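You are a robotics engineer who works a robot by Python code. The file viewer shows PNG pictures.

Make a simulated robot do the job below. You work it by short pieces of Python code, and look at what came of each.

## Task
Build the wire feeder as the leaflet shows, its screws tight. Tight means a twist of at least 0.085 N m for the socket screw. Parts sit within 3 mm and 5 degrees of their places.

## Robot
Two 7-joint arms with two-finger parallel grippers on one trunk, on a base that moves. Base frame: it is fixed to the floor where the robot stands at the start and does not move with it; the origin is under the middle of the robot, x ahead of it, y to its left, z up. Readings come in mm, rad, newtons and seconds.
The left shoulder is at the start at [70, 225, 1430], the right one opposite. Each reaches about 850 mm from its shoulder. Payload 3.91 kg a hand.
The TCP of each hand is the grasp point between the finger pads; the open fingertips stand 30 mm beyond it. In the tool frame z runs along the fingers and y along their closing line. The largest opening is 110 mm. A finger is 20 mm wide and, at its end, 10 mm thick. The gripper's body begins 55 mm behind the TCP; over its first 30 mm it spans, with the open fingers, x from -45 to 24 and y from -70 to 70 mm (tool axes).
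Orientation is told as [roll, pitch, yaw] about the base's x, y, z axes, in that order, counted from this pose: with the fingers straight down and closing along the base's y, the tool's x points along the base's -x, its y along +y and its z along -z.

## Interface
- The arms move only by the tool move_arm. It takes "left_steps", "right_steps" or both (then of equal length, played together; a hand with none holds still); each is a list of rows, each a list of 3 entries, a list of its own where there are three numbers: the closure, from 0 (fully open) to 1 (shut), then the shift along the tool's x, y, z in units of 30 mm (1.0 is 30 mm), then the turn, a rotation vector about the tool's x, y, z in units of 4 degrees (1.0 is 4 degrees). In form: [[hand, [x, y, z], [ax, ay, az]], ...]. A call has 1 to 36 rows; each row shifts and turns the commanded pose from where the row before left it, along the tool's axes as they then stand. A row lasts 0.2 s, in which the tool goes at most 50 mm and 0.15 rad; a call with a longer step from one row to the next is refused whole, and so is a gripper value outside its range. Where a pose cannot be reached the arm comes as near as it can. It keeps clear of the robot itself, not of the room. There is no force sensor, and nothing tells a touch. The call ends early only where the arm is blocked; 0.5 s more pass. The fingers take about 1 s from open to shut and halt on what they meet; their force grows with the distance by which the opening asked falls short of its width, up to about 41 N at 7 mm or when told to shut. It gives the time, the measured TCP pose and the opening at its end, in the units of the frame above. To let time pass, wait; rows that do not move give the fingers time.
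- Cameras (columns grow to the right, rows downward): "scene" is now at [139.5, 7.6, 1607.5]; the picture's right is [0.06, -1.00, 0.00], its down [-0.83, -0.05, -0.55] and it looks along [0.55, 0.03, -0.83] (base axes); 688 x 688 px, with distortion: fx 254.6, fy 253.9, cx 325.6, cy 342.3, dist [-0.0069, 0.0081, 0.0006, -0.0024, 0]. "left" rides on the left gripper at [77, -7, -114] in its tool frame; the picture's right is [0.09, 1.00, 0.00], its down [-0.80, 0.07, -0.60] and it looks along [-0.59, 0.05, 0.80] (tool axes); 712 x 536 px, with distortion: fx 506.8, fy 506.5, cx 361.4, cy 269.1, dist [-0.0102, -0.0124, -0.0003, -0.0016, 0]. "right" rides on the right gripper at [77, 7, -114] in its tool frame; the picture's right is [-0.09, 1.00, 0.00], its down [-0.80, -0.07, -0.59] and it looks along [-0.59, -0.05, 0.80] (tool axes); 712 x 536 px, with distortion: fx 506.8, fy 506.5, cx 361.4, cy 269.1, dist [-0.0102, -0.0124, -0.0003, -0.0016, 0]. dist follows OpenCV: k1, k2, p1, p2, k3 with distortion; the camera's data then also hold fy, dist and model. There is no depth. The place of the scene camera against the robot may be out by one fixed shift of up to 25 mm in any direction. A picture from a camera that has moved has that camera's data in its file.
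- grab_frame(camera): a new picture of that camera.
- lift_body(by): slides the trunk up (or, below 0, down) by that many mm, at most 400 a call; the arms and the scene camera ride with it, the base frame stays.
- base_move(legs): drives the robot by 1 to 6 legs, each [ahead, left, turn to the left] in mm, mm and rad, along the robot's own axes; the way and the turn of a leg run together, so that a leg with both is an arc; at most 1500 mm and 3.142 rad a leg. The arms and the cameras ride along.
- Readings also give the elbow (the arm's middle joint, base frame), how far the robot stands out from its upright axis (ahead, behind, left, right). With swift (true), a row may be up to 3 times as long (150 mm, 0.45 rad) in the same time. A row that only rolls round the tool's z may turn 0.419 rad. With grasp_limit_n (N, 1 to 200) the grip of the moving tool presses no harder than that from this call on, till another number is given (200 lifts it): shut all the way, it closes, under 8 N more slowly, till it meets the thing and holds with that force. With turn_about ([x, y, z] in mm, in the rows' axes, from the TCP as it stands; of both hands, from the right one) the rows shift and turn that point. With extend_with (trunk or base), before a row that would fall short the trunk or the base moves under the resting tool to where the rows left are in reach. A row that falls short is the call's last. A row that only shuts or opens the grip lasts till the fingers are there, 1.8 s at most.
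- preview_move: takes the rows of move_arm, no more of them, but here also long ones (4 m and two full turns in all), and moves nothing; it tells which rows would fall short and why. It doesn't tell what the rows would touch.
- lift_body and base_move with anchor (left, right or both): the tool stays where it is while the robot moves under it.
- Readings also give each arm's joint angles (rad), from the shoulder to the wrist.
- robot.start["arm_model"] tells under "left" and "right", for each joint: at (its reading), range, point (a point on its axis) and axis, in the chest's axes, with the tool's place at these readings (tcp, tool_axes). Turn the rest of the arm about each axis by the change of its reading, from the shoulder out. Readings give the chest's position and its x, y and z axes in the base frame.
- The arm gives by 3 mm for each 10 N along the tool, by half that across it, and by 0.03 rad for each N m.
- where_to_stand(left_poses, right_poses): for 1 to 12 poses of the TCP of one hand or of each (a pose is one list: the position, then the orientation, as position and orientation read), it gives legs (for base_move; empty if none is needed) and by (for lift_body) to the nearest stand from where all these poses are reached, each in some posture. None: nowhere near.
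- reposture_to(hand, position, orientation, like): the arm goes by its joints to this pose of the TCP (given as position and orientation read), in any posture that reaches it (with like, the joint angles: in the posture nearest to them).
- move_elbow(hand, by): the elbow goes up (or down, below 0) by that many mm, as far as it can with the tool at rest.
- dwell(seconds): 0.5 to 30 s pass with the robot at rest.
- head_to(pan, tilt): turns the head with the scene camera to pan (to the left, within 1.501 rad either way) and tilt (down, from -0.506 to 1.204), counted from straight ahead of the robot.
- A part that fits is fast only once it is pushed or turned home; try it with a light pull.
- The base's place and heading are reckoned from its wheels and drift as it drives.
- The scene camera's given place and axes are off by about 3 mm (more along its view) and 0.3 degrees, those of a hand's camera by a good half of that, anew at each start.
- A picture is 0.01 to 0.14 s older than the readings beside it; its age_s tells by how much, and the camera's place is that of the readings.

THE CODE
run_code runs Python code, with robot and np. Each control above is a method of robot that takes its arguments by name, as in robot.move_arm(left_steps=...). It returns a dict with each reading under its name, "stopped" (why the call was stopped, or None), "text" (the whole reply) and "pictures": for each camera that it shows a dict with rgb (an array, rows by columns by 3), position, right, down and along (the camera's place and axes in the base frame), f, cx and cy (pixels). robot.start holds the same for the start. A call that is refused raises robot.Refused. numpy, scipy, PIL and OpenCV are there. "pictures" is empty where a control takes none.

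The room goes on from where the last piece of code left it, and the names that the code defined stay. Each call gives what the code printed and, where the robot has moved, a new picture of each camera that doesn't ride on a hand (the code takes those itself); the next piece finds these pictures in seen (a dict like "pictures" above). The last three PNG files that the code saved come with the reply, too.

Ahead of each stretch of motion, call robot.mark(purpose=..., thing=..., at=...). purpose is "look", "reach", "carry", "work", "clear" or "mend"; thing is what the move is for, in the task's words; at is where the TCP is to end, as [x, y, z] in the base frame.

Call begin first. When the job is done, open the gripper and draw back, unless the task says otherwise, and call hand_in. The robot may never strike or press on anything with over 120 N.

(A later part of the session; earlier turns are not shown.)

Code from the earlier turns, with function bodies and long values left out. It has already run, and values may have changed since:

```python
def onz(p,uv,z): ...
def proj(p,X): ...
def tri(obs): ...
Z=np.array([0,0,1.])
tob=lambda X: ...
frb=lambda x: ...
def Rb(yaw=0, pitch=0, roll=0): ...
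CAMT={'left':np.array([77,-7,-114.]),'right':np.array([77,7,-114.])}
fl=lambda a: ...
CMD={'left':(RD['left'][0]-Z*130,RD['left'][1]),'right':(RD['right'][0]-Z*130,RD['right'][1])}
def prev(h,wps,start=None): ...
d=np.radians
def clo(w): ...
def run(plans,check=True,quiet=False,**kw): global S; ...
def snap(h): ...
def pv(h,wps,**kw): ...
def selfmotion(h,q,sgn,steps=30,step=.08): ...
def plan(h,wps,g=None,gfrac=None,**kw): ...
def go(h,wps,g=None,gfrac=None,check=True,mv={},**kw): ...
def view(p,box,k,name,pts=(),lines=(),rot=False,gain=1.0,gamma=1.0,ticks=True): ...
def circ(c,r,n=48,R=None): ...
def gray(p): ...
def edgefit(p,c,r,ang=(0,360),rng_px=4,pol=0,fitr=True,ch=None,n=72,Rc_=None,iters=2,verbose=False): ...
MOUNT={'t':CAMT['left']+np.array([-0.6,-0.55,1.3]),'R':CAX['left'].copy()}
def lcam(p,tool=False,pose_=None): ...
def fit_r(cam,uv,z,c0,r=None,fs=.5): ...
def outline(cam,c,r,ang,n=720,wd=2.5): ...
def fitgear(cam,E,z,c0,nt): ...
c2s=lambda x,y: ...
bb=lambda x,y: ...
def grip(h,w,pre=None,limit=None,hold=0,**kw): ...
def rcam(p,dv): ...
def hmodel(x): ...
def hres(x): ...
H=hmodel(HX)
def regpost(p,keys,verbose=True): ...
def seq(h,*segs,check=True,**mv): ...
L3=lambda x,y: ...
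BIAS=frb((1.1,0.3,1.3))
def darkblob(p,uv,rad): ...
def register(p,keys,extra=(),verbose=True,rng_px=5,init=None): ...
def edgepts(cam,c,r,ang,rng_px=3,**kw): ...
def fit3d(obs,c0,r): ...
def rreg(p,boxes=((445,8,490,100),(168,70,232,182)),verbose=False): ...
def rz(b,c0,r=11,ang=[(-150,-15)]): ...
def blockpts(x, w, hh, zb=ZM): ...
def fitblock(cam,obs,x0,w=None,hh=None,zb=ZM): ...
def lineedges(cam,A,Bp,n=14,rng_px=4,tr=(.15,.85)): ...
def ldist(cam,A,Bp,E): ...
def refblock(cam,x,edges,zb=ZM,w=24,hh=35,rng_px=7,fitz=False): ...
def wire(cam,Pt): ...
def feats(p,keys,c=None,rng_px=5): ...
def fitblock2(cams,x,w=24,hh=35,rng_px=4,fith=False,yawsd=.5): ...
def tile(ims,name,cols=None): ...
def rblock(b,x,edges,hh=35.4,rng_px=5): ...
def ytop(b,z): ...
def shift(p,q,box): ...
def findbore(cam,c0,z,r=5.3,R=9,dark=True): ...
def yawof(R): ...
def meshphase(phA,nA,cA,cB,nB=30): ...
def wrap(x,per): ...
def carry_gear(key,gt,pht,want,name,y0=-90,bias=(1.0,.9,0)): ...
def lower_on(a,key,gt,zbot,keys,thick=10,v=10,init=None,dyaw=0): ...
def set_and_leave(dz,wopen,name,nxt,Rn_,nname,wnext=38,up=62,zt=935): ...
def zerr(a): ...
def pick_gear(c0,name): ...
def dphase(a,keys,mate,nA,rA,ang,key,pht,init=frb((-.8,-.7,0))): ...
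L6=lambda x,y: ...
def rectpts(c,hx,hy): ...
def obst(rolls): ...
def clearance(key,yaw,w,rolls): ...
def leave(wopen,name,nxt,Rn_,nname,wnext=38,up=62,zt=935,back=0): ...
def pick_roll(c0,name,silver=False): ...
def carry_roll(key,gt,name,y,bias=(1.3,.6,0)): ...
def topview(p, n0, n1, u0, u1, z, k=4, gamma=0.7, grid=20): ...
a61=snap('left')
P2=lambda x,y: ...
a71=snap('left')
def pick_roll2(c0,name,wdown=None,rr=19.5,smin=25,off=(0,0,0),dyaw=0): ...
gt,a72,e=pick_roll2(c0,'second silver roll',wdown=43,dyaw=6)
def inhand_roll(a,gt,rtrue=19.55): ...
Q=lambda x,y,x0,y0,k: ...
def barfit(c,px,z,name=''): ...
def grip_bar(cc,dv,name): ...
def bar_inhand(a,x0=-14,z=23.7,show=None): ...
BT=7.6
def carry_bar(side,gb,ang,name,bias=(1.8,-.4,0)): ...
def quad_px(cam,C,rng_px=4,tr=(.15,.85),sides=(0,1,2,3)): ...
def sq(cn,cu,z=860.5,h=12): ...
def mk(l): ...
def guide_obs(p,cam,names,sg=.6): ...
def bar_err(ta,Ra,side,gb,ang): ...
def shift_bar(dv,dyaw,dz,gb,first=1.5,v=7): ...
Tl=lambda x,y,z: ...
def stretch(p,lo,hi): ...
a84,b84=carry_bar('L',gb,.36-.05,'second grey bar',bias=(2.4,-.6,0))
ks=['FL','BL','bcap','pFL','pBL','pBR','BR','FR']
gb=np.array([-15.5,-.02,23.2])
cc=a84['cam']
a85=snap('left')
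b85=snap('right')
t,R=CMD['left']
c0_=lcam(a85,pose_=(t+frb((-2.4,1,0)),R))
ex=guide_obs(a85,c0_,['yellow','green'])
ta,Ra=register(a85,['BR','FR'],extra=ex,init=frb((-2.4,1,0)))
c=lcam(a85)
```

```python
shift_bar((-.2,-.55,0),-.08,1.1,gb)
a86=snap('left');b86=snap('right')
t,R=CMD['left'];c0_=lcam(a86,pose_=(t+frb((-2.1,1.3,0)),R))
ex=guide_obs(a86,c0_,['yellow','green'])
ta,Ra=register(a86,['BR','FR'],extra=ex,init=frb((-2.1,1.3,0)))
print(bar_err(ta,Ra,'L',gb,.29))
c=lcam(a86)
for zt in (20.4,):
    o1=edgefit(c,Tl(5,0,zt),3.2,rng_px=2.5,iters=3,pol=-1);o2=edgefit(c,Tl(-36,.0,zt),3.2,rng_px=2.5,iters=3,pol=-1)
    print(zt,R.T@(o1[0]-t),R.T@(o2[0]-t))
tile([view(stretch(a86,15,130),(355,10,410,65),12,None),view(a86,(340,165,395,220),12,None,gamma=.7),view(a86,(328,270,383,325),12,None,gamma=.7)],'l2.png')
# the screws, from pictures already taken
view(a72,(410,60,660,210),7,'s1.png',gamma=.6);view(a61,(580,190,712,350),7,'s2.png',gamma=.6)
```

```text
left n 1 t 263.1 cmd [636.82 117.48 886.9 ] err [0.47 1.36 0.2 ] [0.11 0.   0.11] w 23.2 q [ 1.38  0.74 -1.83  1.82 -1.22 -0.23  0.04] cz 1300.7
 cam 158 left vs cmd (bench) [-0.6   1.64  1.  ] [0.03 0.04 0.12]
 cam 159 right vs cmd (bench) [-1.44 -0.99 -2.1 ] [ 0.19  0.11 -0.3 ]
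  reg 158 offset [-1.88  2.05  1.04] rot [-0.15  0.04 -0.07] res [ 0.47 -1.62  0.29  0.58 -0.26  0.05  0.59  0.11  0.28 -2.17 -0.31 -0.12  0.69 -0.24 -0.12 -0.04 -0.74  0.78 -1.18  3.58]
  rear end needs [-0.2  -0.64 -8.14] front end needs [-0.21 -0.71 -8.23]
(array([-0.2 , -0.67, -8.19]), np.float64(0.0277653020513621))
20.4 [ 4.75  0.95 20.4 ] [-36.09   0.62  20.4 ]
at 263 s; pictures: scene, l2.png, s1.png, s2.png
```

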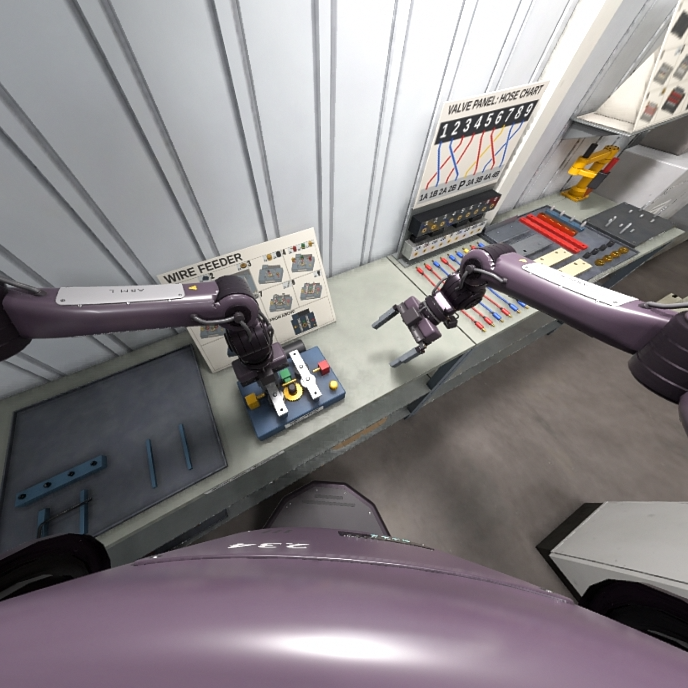

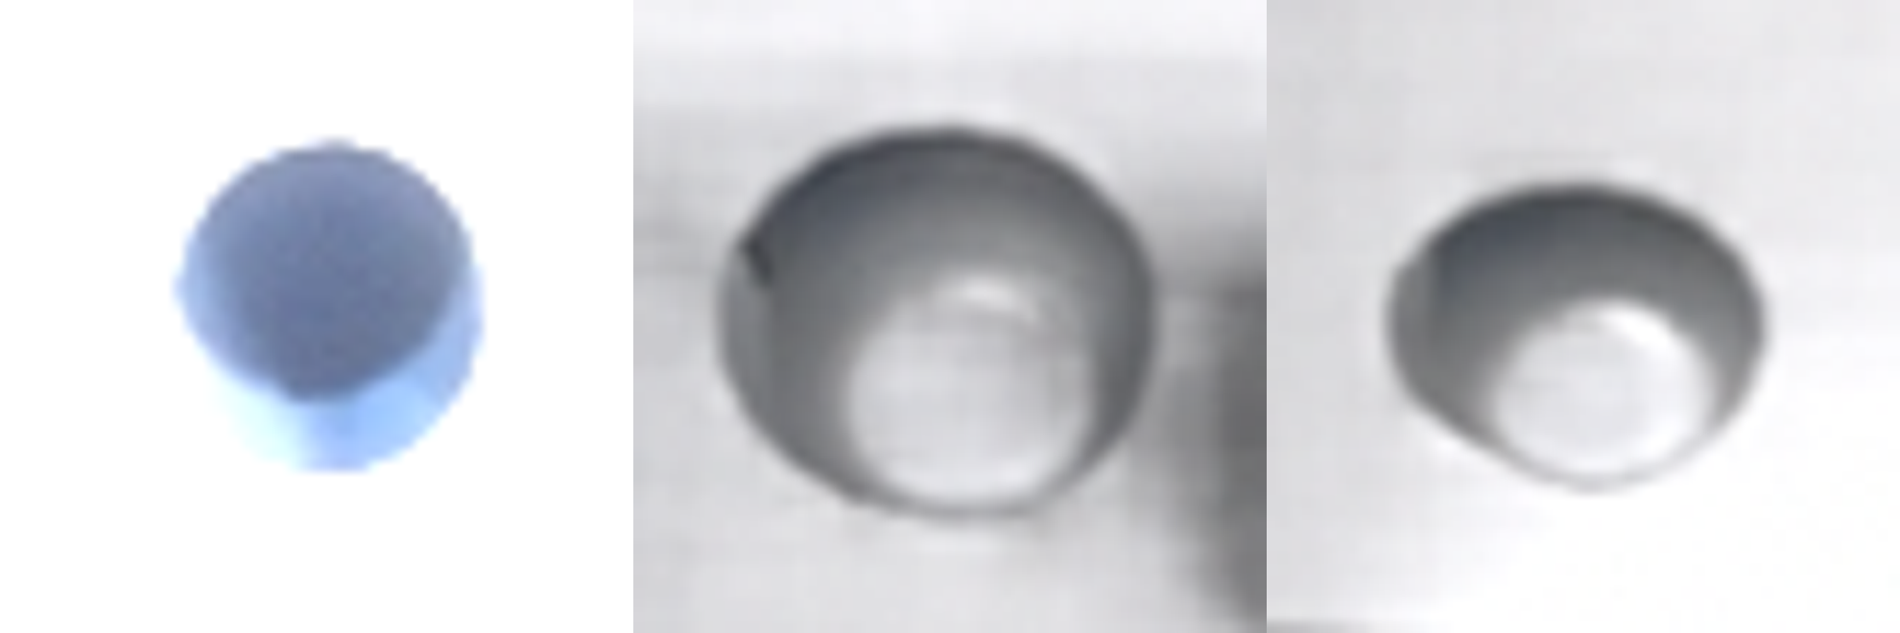

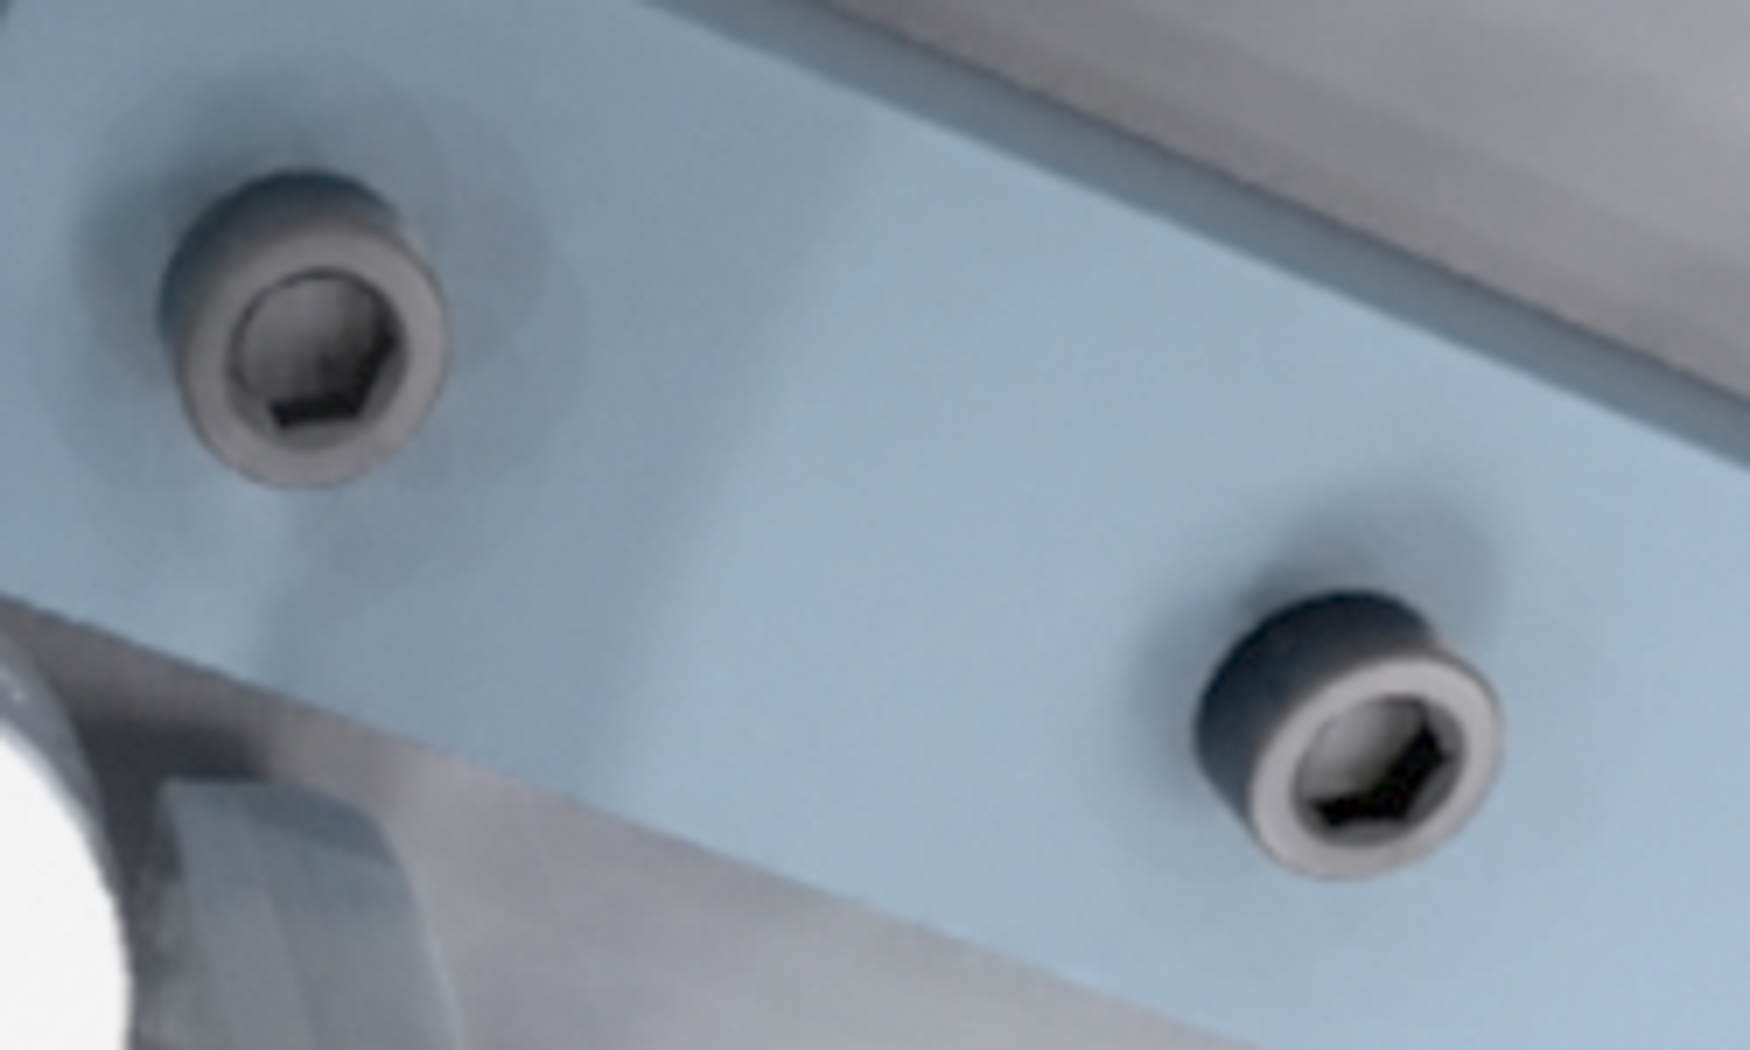

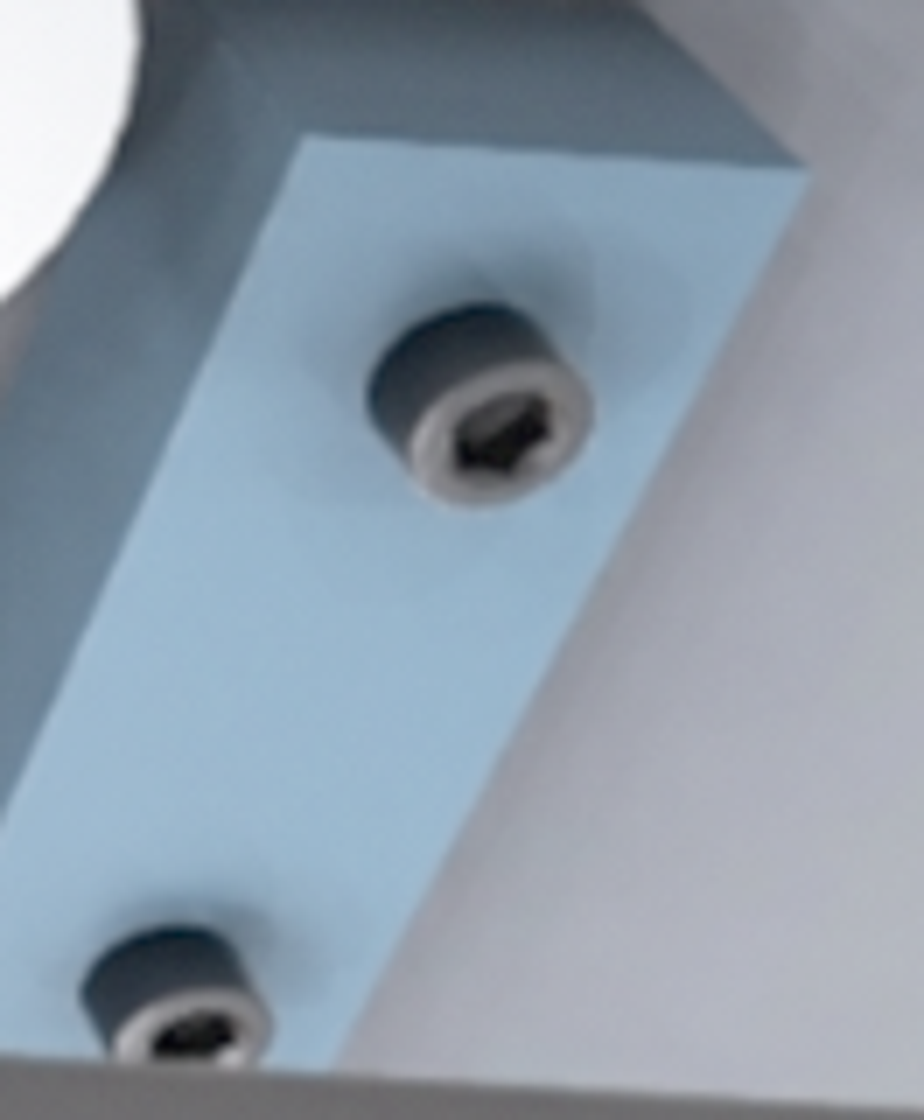

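```python
shift_bar((0,-.75,0),0,0,gb)
a87=snap('left')
t,R=CMD['left'];c0_=lcam(a87,pose_=(t+frb((-1.9,2.1,.8)),R))
ex=guide_obs(a87,c0_,['yellow','green'])
ta,Ra=register(a87,['BR','FR'],extra=ex,init=frb((-1.9,2.1,.8)))
print(bar_err(ta,Ra,'L',gb,.29))
c=lcam(a87)
for zt in (20.4,):
    o1=edgefit(c,Tl(5,0,zt),3.2,rng_px=2.5,iters=3,pol=-1);o2=edgefit(c,Tl(-36,.0,zt),3.2,rng_px=2.5,iters=3,pol=-1)
    print(zt,R.T@(o1[0]-t),R.T@(o2[0]-t))
tile([view(stretch(a87,15,130),(355,10,410,65),12,None),view(a87,(340,165,395,220),12,None,gamma=.7),view(a87,(328,270,383,325),12,None,gamma=.7)],'l2.png')
# screw heads: triangulate from two earlier pictures
c1,c2,c3=lcam(a61),lcam(a72),lcam(a71)
```

```text
left n 1 t 263.6 cmd [636.82 116.73 886.9 ] err [ 0.71 -0.13  0.7 ] [0.11 0.12 0.05] w 23.2 q [ 1.38  0.73 -1.83  1.81 -1.22 -0.23  0.04] cz 1300.7
 cam 160 left vs cmd (bench) [0.68 1.13 1.6 ] [0.02 0.07 0.05]
  reg 160 offset [-1.85  2.59  0.71] rot [-0.07  0.03 -0.1 ] res [ 0.52 -1.3  -0.16  0.48 -0.2  -0.06  0.65  0.4   0.15 -2.06 -0.37  0.12  0.79 -0.36 -0.4   0.81 -0.05 -0.37 -1.12  3.46]
  rear end needs [-0.23 -0.43 -7.81] front end needs [-0.23 -0.57 -7.89]
(array([-0.23, -0.5 , -7.85]), np.float64(0.060063918765871284))
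20.4 [ 4.51  0.7  20.4 ] [-36.42   0.42  20.4 ]
at 264 s; pictures: scene, l2.png
```

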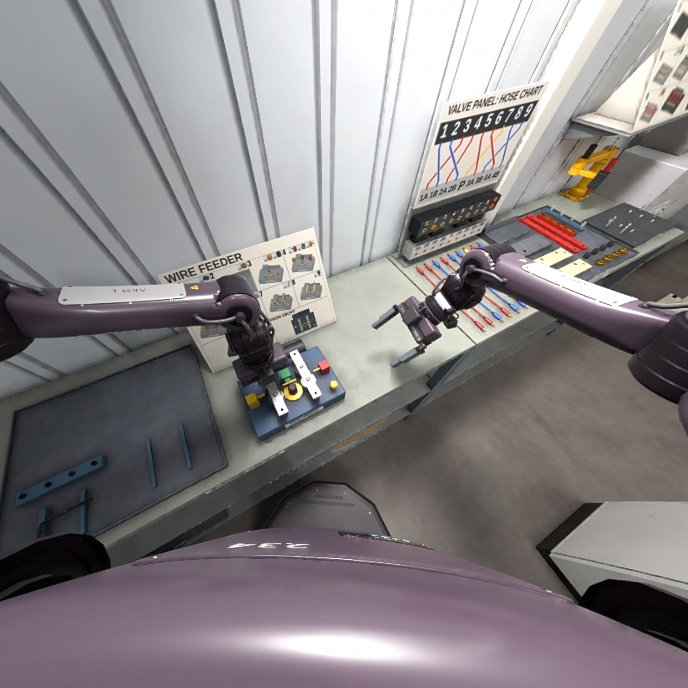

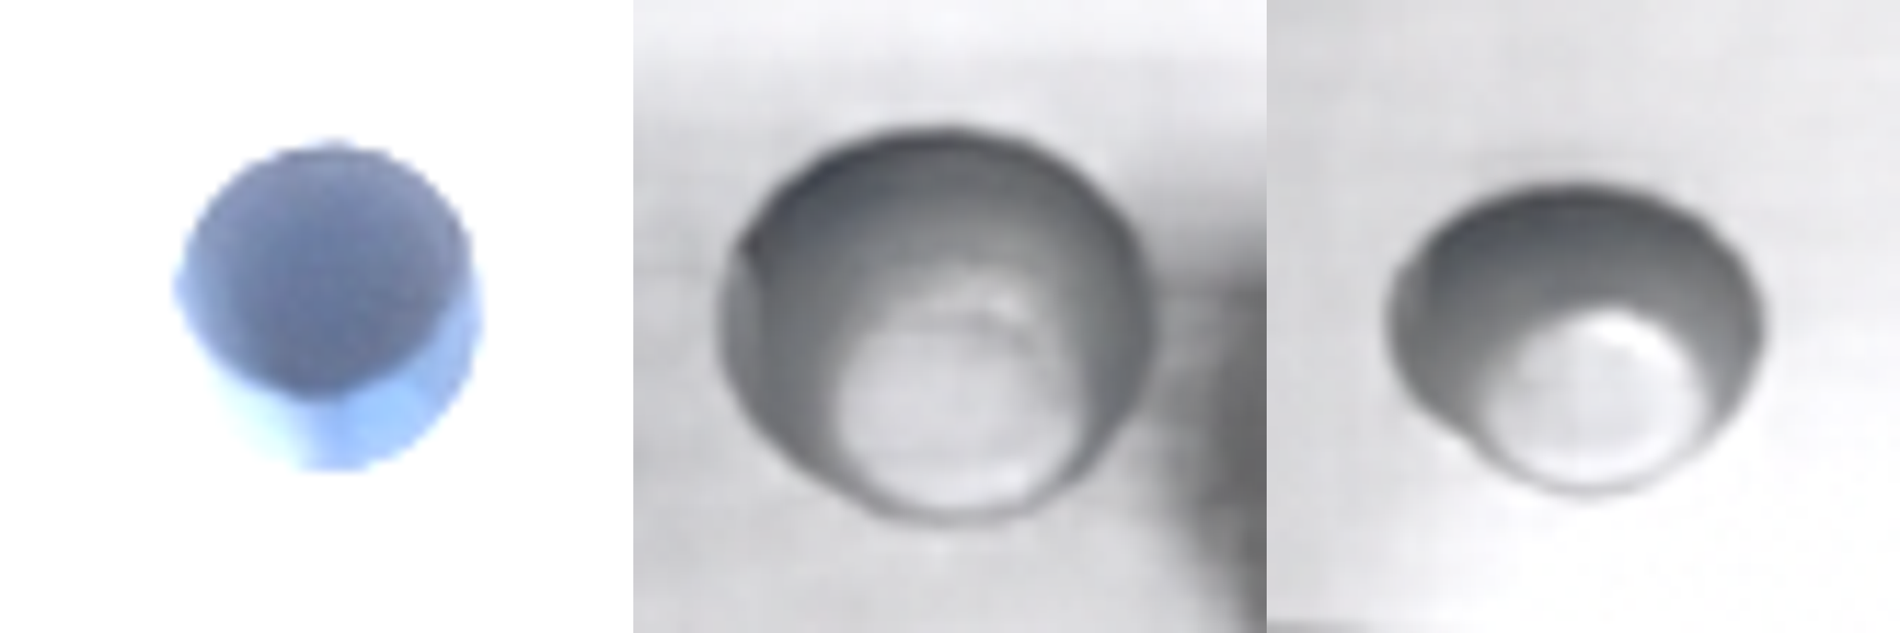

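```python
c1,c2,c3=lcam(a61),lcam(a72),lcam(a71)
A=lambda x,y:Q(x,y,580,190,7);Bq=lambda x,y:Q(x,y,410,60,7)
X4,r4=tri([(c1,A(503,433)),(c2,Bq(316,358)),(c3,P2(880,139))]);print('screw4',tob(X4),r4)
X3,r3=tri([(c1,A(193,1043)),(c2,Bq(1378,767)),(c3,P2(1154,216))]);print('screw3',tob(X3),r3)
Xc,rc_=tri([(c1,A(303,135)),(c2,P2(762,268)),(c3,P2(762,195))]);print('holder corner',tob(Xc),rc_)
for cc,X in ((c2,X4),(c2,X3),(c3,X4),(c3,X3),(c1,X4)):
    o=edgefit(cc,X,5.,rng_px=3);print(tob(o[0]),o[1:3])
o=edgefit(c1,X4,5.,rng_px=3)
for hh in (5,6,7,8): print(hh,(proj(c1,circ(o[0]-Z*hh,o[1]))[:,0].min()+.5-580)*7,(proj(c1,circ(o[0]-Z*hh,o[1]))[:,1].min()+.5-190)*7)
print(tob(onz(c3,P2(1403,287),X3[2])))
```

```text
screw4 [662.87 692.2  806.98] [1.3876744829793406, 0.23319252074386154, 1.1675292103981174]
screw3 [663.31 647.07 807.07] [1.1410661316545179, 0.12599321439218822, 1.0362146049459067]
holder corner [648.63 705.99 801.04] [1.3049213344969368, 0.18860464017863596, 1.120487002507797]
[662.42 691.95 806.98] (np.float64(4.662029576874473), 0.08713238890354535)
[663.07 646.74 807.07] (np.float64(4.630706450398614), 0.06429490020516182)
[663.56 692.47 806.98] (np.float64(4.724281850994683), 0.11893242705983509)
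[663.74 648.07 807.07] (np.float64(5.165599407020391), 0.24503542397488198)
[662.9  693.34 806.98] (np.float64(4.570713774173306), 0.1846401040374288)
5 369.7205071058718 316.22510688718654
6 361.9700826229349 306.28010748393774
7 354.2811106223171 296.41770967410946
8 346.6401296383758 286.6369059912935
[663.21 600.71 807.07]
at 264 s; pictures: none, as the robot has not moved
```

```python
am=robot.start['arm_model']['left'];print(am.keys() if isinstance(am,dict) else type(am))
js=am['joints'] if isinstance(am,dict) and 'joints' in am else None
print(js[-1] if js else am)
print(am['tcp'],am['tool_axes'])
print(MOUNT,CAMT['left'],BIAS)
def fingerlines(p,w):
    c=lcam(p,tool=True);Ls=[]
    for sy in (-1,1):
        Ls.append(proj(c,np.array([[10,sy*w/2,0],[10,sy*w/2,30],[-10,sy*w/2,30],[-10,sy*w/2,0]],float)))
    return Ls
tile([view(a71,(240,145,310,260),9,None,lines=fingerlines(a71,a71['w']),gamma=.7),view(a71,(425,160,495,275),9,None,lines=fingerlines(a71,a71['w']),gamma=.7)],'l.png')
```

```text
dict_keys(['at', 'range', 'point', 'axis', 'slides', 'tcp', 'tool_axes'])
{'at': [-0.89518, 2.29214, 0.27367, 1.68669, -0.78016, 0.34313, 2.26212], 'range': [[-1.15192, 2.96706], [-0.40143, 2.56563], [-2.56563, 2.56563], [0.03491, 2.51327], [-1.46608, 1.46608], [-2.00713, 2.00713], [-3.00197, 3.00197]], 'point': [[65.4, 152.8, 0.6], [65.4, 222.8, 0.7], [111.7, 290.4, 38.2], [234.9, 444.4, 113.0], [445.8, 383.9, -70.0], [462.2, 403.5, -140.5], [462.5, 403.6, -195.5]], 'axis': [[0.0, -1.0, -0.0015], [0.6278, 0.0012, -0.7783], [-0.514, -0.7503, -0.4158], [-0.3931, 0.6368, -0.6633], [-0.5987, -0.7248, -0.3411], [-0.7703, 0.6377, -0.0029], [-0.0054, -0.0019, 1.0]], 'slides': [False, False, False, False, False, False, False], 'tcp': [463.3, 403.8, -330.5], 'tool_axes': [[-1.0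, 0.0002, -0.0054], [0.0002, 1.0, 0.0019], [0.0054, 0.0019, -1.0]]}
[463.3, 403.8, -330.5] [[-1.0, 0.0002, -0.0054], [0.0002, 1.0, 0.0019], [0.0054, 0.0019, -1.0]]
{'t': array([  76.4 ,   -7.55, -112.7 ]), 'R': array([[ 0.09, -0.8 , -0.59],
       [ 1.  ,  0.07,  0.05],
       [ 0.  , -0.59,  0.8 ]])} [  77.   -7. -114.] [ 1.14 -0.07  1.3 ]
at 264 s; pictures: l.png
```

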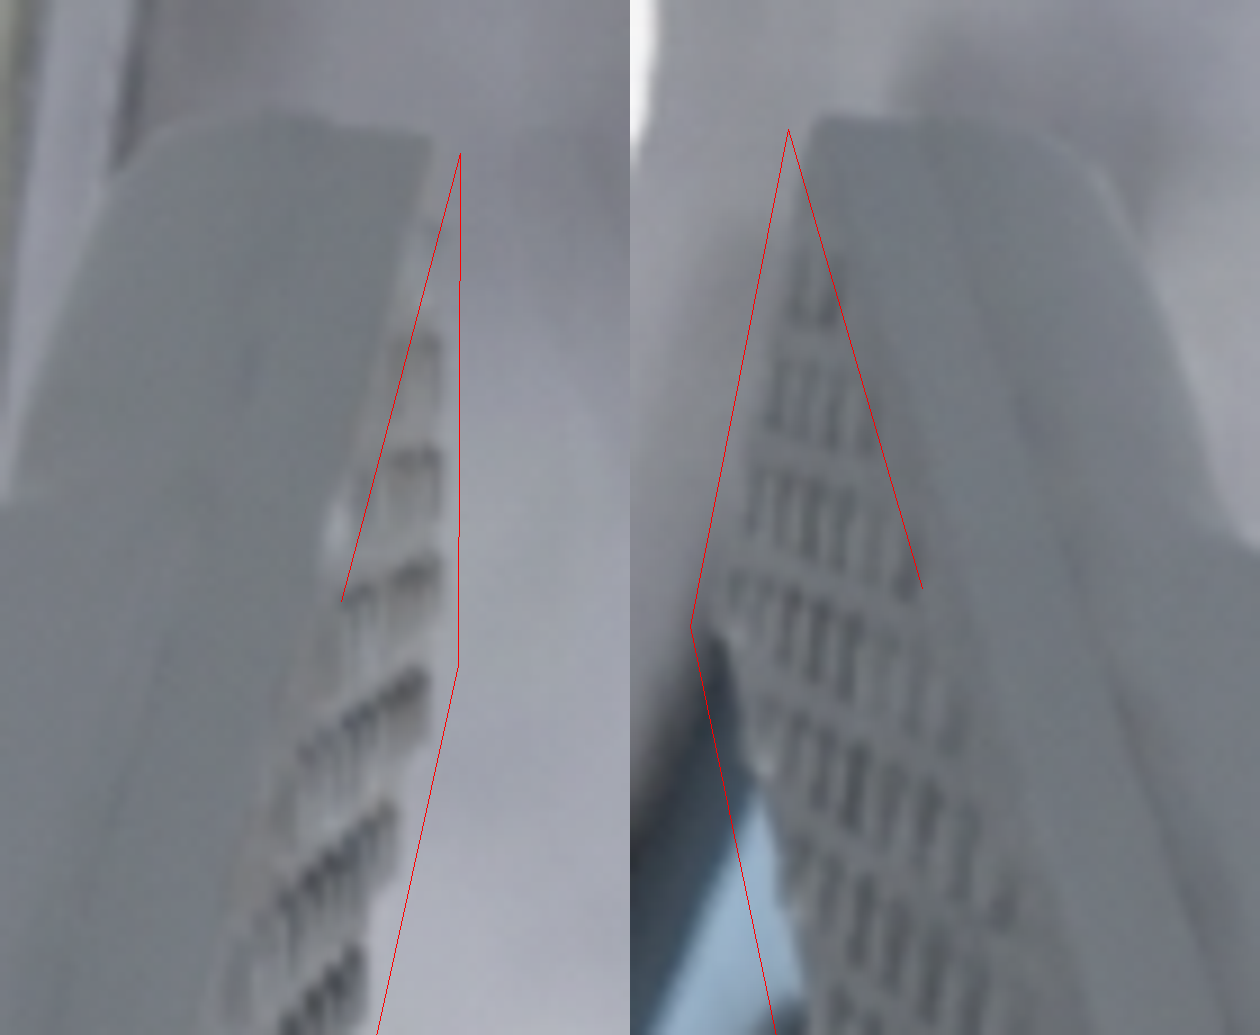

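```python
AX=np.array([.9,0,0])
Rn=Rb(d(-90));nxt=frb((663.3,556.4,847))-Rn@AX
a88=leave(31,'second grey bar',nxt,Rn,'first socket screw',wnext=20,up=55)
a89=snap('left');b89=snap('right')
tile([view(stretch(a88,15,130),(355,10,410,65),12,None),view(a88,(340,165,395,220),12,None,gamma=.7),view(a88,(328,270,383,325),12,None,gamma=.7)],'l2.png')
view(a89,(0,0,712,400),2,'l.png',gamma=.8);view(b89,(220,100,500,260),5,'r.png',rot=True)
```

```text
left n 1 t 264.4 cmd [636.82 116.73 886.9 ] err [ 1.81  0.67 -0.4 ] [-0.    0.11  0.11] w 31.3 q [ 1.38  0.73 -1.83  1.81 -1.22 -0.23  0.04] cz 1300.6
 cam 161 left vs cmd (bench) [0.81 0.12 0.3 ] [-0.02  0.16  0.01]
left n 18 t 269.2 cmd [663.3 555.5 847. ] err [ 1.12 -0.15 -2.2 ] [ 0.11  0.17 -0.24] w 20.4 q [ 1.38  1.86 -2.09  1.74 -0.86 -0.05  0.38] cz 1295.9
 cam 162 left vs cmd (bench) [ 1.32 -1.3  -1.  ] [-0.08  0.2  -0.29]
 cam 163 right vs cmd (bench) [-0.4   0.63  0.2 ] [-0.    0.27 -0.19]
at 269 s; pictures: scene, l2.png, l.png, r.png
```

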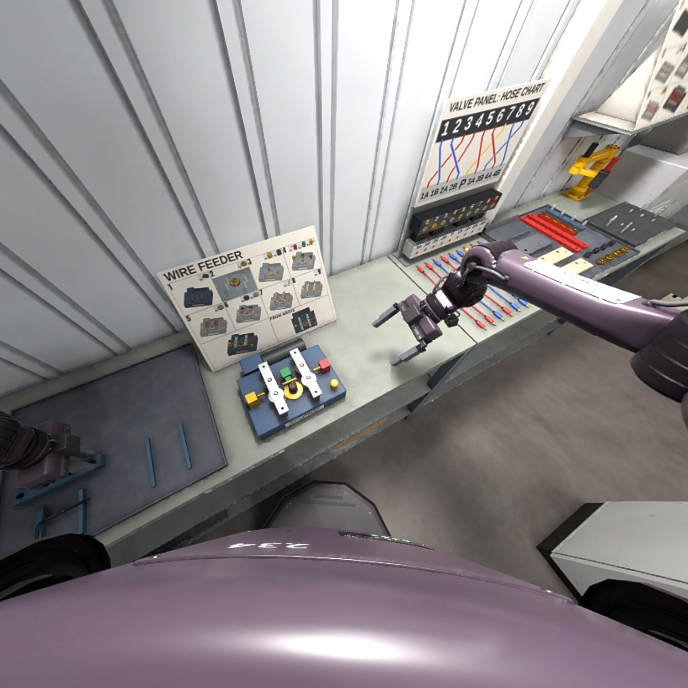

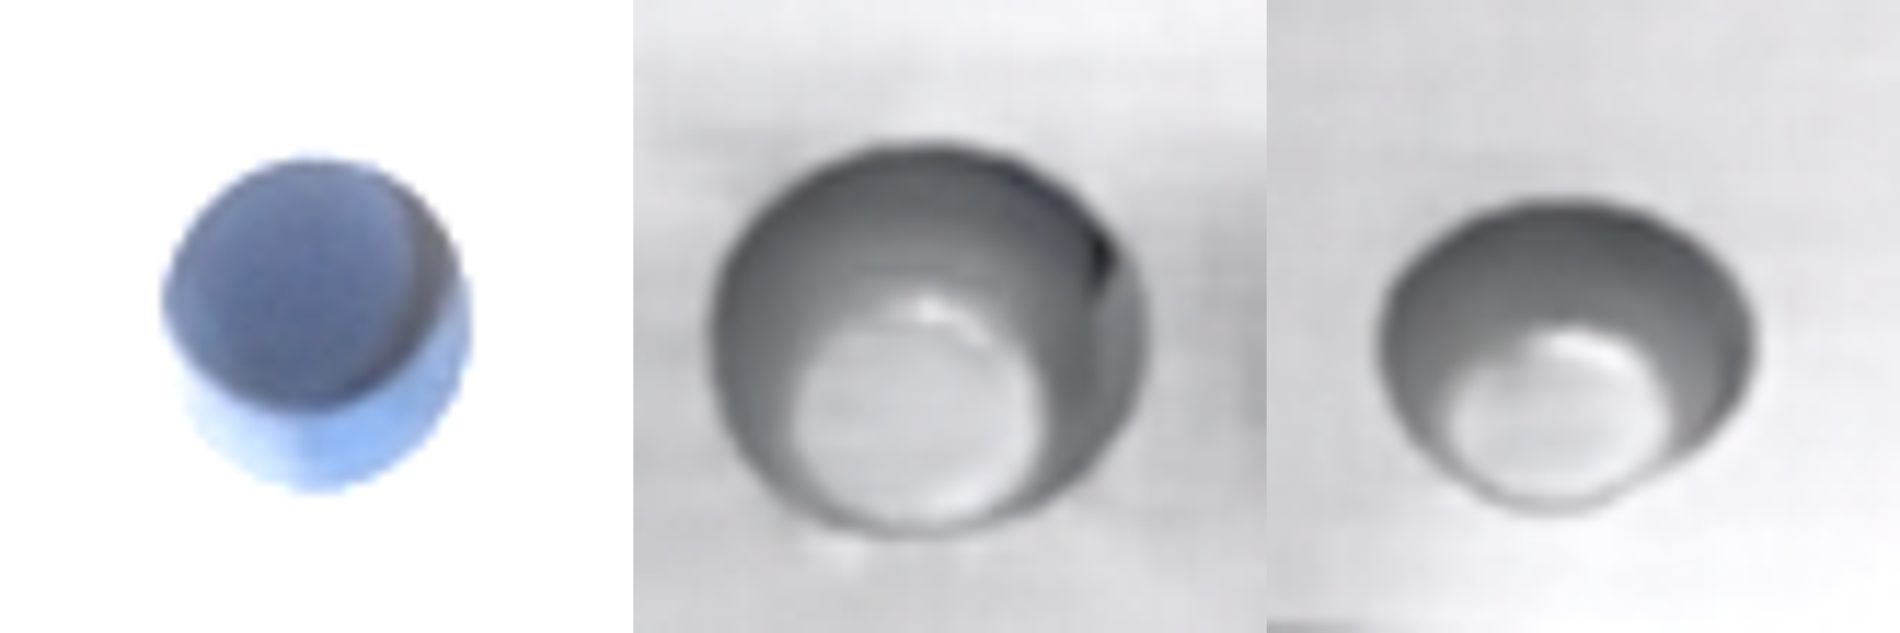

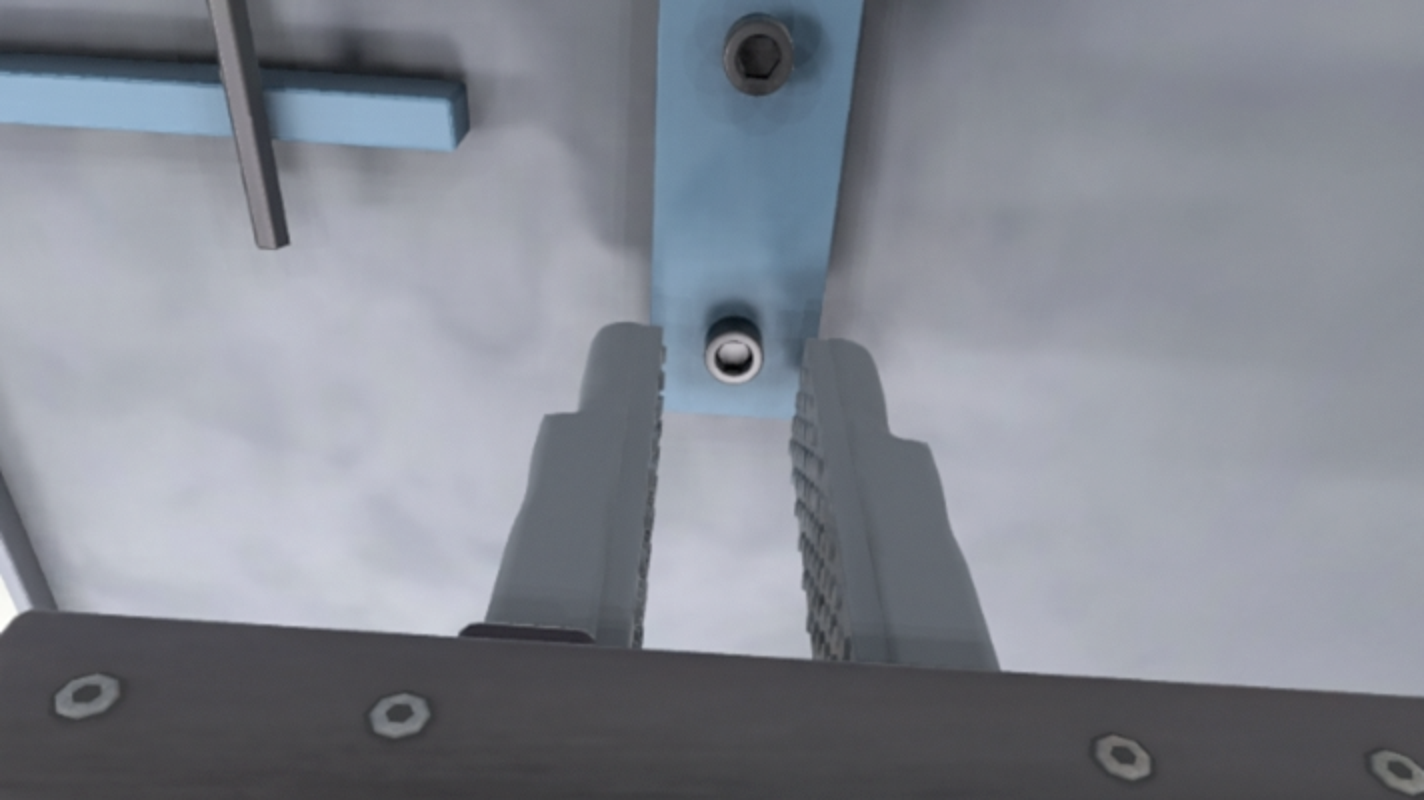

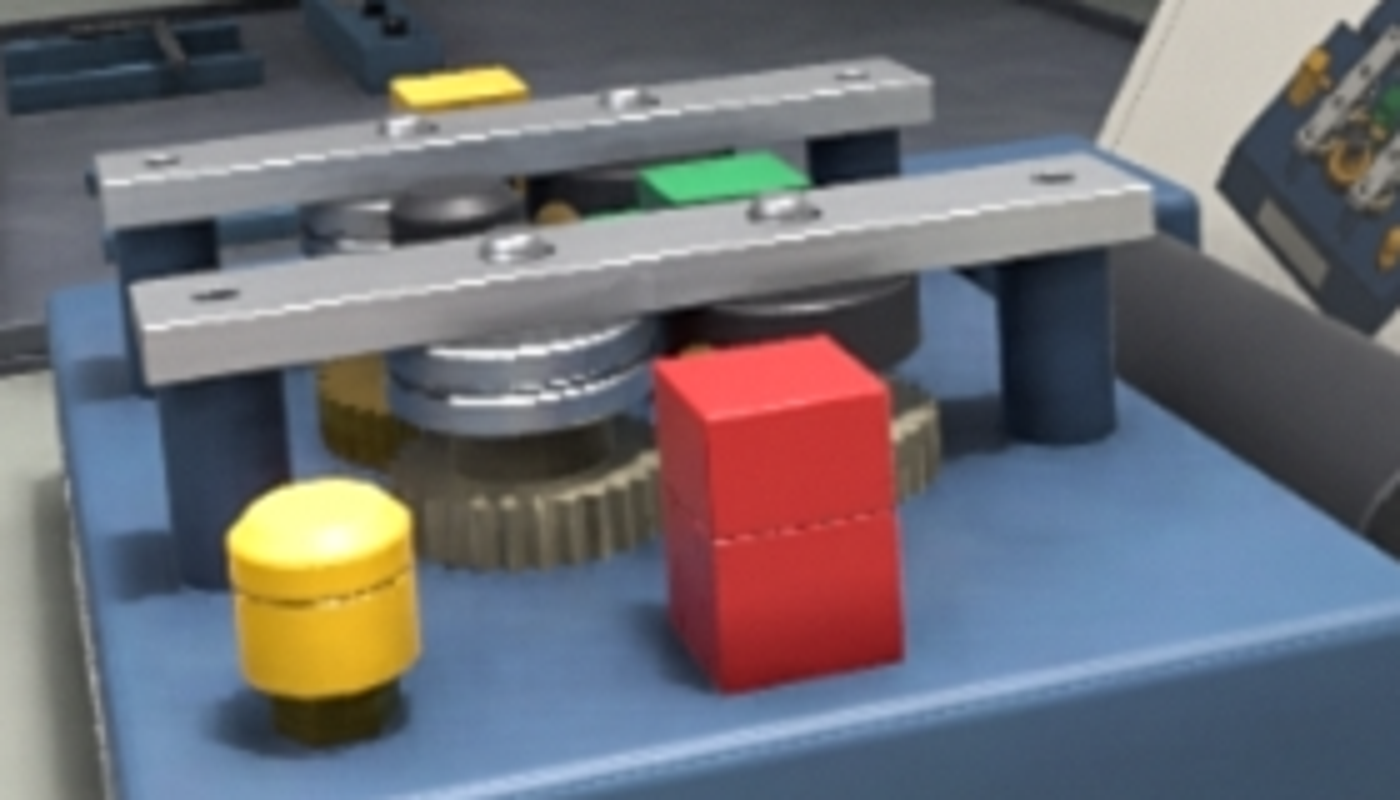

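```python
c=lcam(a89);t,R=a89['cmd']
def headfit(c,X,y,r=4.65,verbose=True):
    # far rim (against the background) and the chamfer ring of the socket
    o=edgefit(c,X,r,rng_px=2.5,iters=3,ang=(y-95,y+95));o2=edgefit(c,o[0],3.0,rng_px=1.6,iters=2,pol=1)
    if verbose: print('  head',tob(o[0]),np.array(o[1:3]),'socket',tob(o2[0]),np.array(o2[1:3]))
    return o,o2
h1=headfit(c,onz(c,P2(734,358),808),-90);h2=headfit(c,onz(c,P2(759,61),808),-90)
for i in (0,1):
    L=np.linalg.norm(h1[i][0]-h2[i][0]);X=c['position']+(h1[i][0]-c['position'])*45.17/L;print(L,tob(X),R.T@(X-t))
print('ze',zerr(a89))
tile([view(a89,(340,150,395,205),12,None,pts=np.vstack([h1[0][3][::4],h1[1][3][::6]])),view(a89,(352,2,407,57),12,None,gamma=.6,pts=np.vstack([h2[0][3][::4],h2[1][3][::6]]))],'l.png')
for xa,xb in ((10,50),):
    ys=[]
    for sy in (-1,1):
        E=lineedges(c,t+R@np.array([xa,sy*14.1,45]),t+R@np.array([xb,sy*14.1,45]),rng_px=5,tr=(0,1),n=10)
        ys.append(np.median([(R.T@(onz(c,e,802)-t))[1] for e in E]))
    print(ys,ys[1]-ys[0])
```

```text
head [663.98 557.37 808.  ] [4.38 0.  ] socket [663.97 557.45 808.  ] [3.25 0.05]
  head [663.13 602.87 808.  ] [4.8  0.07] socket [663.08 603.21 808.  ] [3.05 0.1 ]
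45.51220624088865 [663.92 557.93 809.14] [ 2.43  0.62 37.86]
45.764166124549696 [663.86 558.42 809.97] [ 2.92  0.56 37.03]
ze -1.7500000000000226
[np.float64(-13.948323990875235), np.float64(14.293999748775445)] 28.24232373965068
at 269 s; pictures: l.png
```

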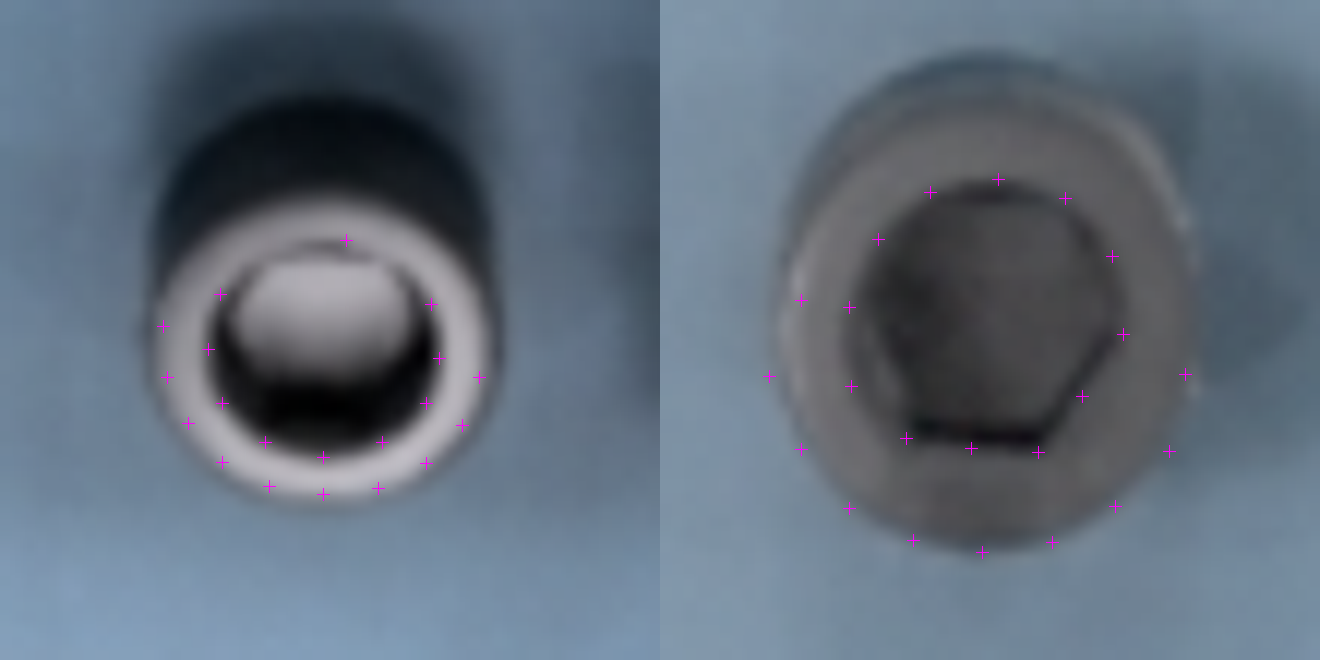

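```python
g_=h1[1][0].copy();g_[2]=802+31.3;g_=g_-R@AX
robot.mark(purpose='reach',thing='first socket screw',at=fl(g_))
seq('left',('m',[(g_+Z*8,R),(g_,R)],dict(v=7,acc=4,vend=3,blend=3)))
a90=snap('left');c=lcam(a90);t,R=a90['cmd']
def holder_z(a,z0,xa=15,xb=50):
    c=lcam(a);t,R=a['cmd'];ys=[]
    for sy in (-1,1):
        E=lineedges(c,t+R@np.array([xa,sy*14.1,z0]),t+R@np.array([xb,sy*14.1,z0]),rng_px=5,tr=(0,1),n=14)
        ys.append(np.median([(R.T@(onz(c,e,t[2]-z0)-t))[1] for e in E]))
    w=ys[1]-ys[0];zz=(z0+112.7)*28.23/w-112.7;print('  holder',ys,w,'tool z',zz);return zz
zz=holder_z(a90,31.3,xa=18)
h=headfit(c,t+R@np.array([.9,0,zz-5.65]),-90);print(R.T@(h[1][0]-t))
view(a90,(250,0,480,260),4,'l.png',gamma=.8)
```

```text
left n 4 t 270.3 cmd [663.97 556.55 833.3 ] err [1.58 0.76 0.1 ] [ 0.    0.11 -0.24] w 20.4 q [ 1.36  1.82 -2.13  1.7  -0.81 -0.04  0.39] cz 1294.7
 cam 164 left vs cmd (bench) [ 1.89  1.45 -0.3 ] [ 0.05  0.08 -0.27]
  holder [np.float64(-15.241949002241235), np.float64(12.890219183850245)] 28.13216818609148 tool z 31.80077125622303
  head [663.53 556.74 807.15] [3.43 0.07] socket [663.37 556.52 807.15] [3.22 0.03]
[-0.03 -0.6  26.15]
at 270 s; pictures: scene, l.png
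```

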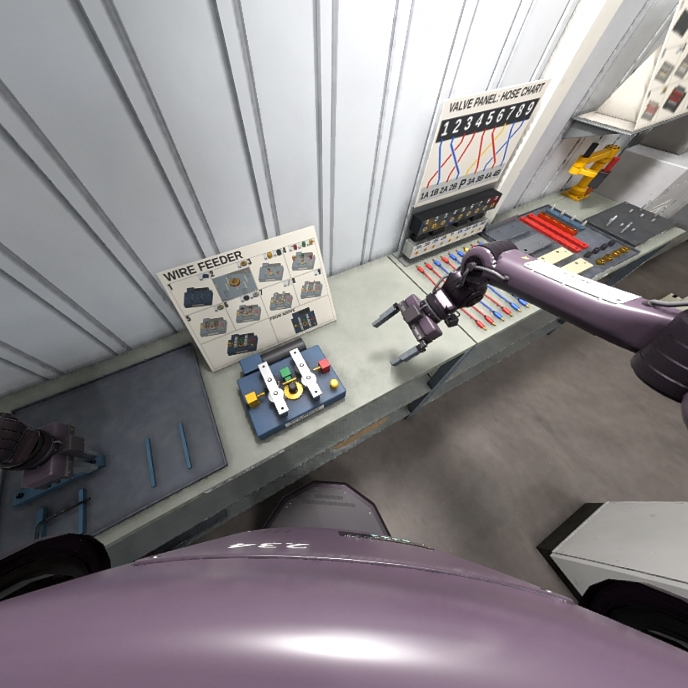

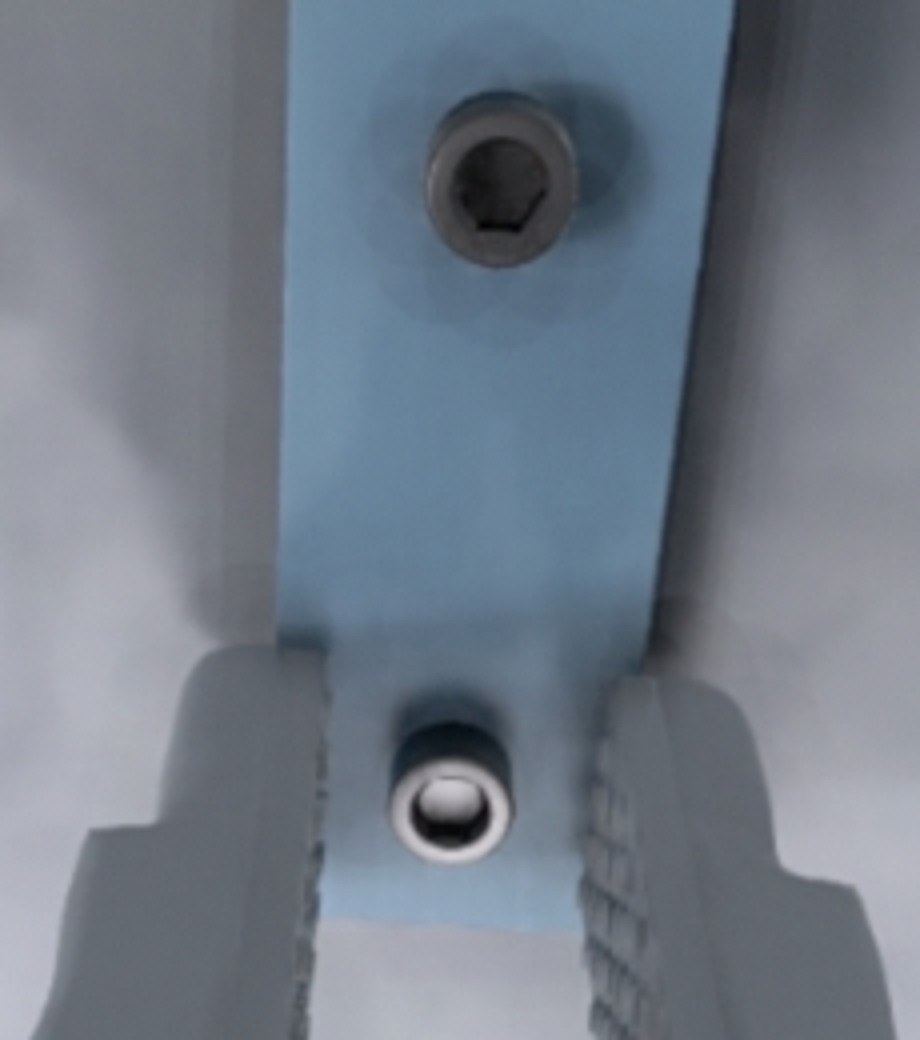

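```python
g_=t+R@np.array([-.9,-.5,.8])
seq('left',('r',[(g_,R)]),('g',0))
a91=snap('left');c=lcam(a91);t,R=a91['cmd']
zz=holder_z(a91,31.,xa=18)
h=headfit(c,t+R@np.array([.6,0,zz-5.65]),-90);print(R.T@(h[1][0]-t))
view(a91,(290,130,440,260),8,'l.png',gamma=.8,pts=h[1][3][::6])
```

```text
left n 2 t 271.3 cmd [663.47 555.65 832.5 ] err [1.48 0.3  0.3 ] [ 0.    0.11 -0.13] w 8.7 q [ 1.36  1.82 -2.13  1.71 -0.81 -0.04  0.39] cz 1294.6
 cam 165 left vs cmd (bench) [2.46 1.21 1.4 ] [-0.02  0.04 -0.26]
  holder [np.float64(-15.383850779966345), np.float64(12.756648888941811)] 28.140499668908156 tool z 31.4570351532211
  head [663.52 556.48 806.69] [4.33 0.04] socket [663.5  556.62 806.69] [3.22 0.04]
[ 0.97  0.04 25.81]
at 271 s; pictures: scene, l.png
```

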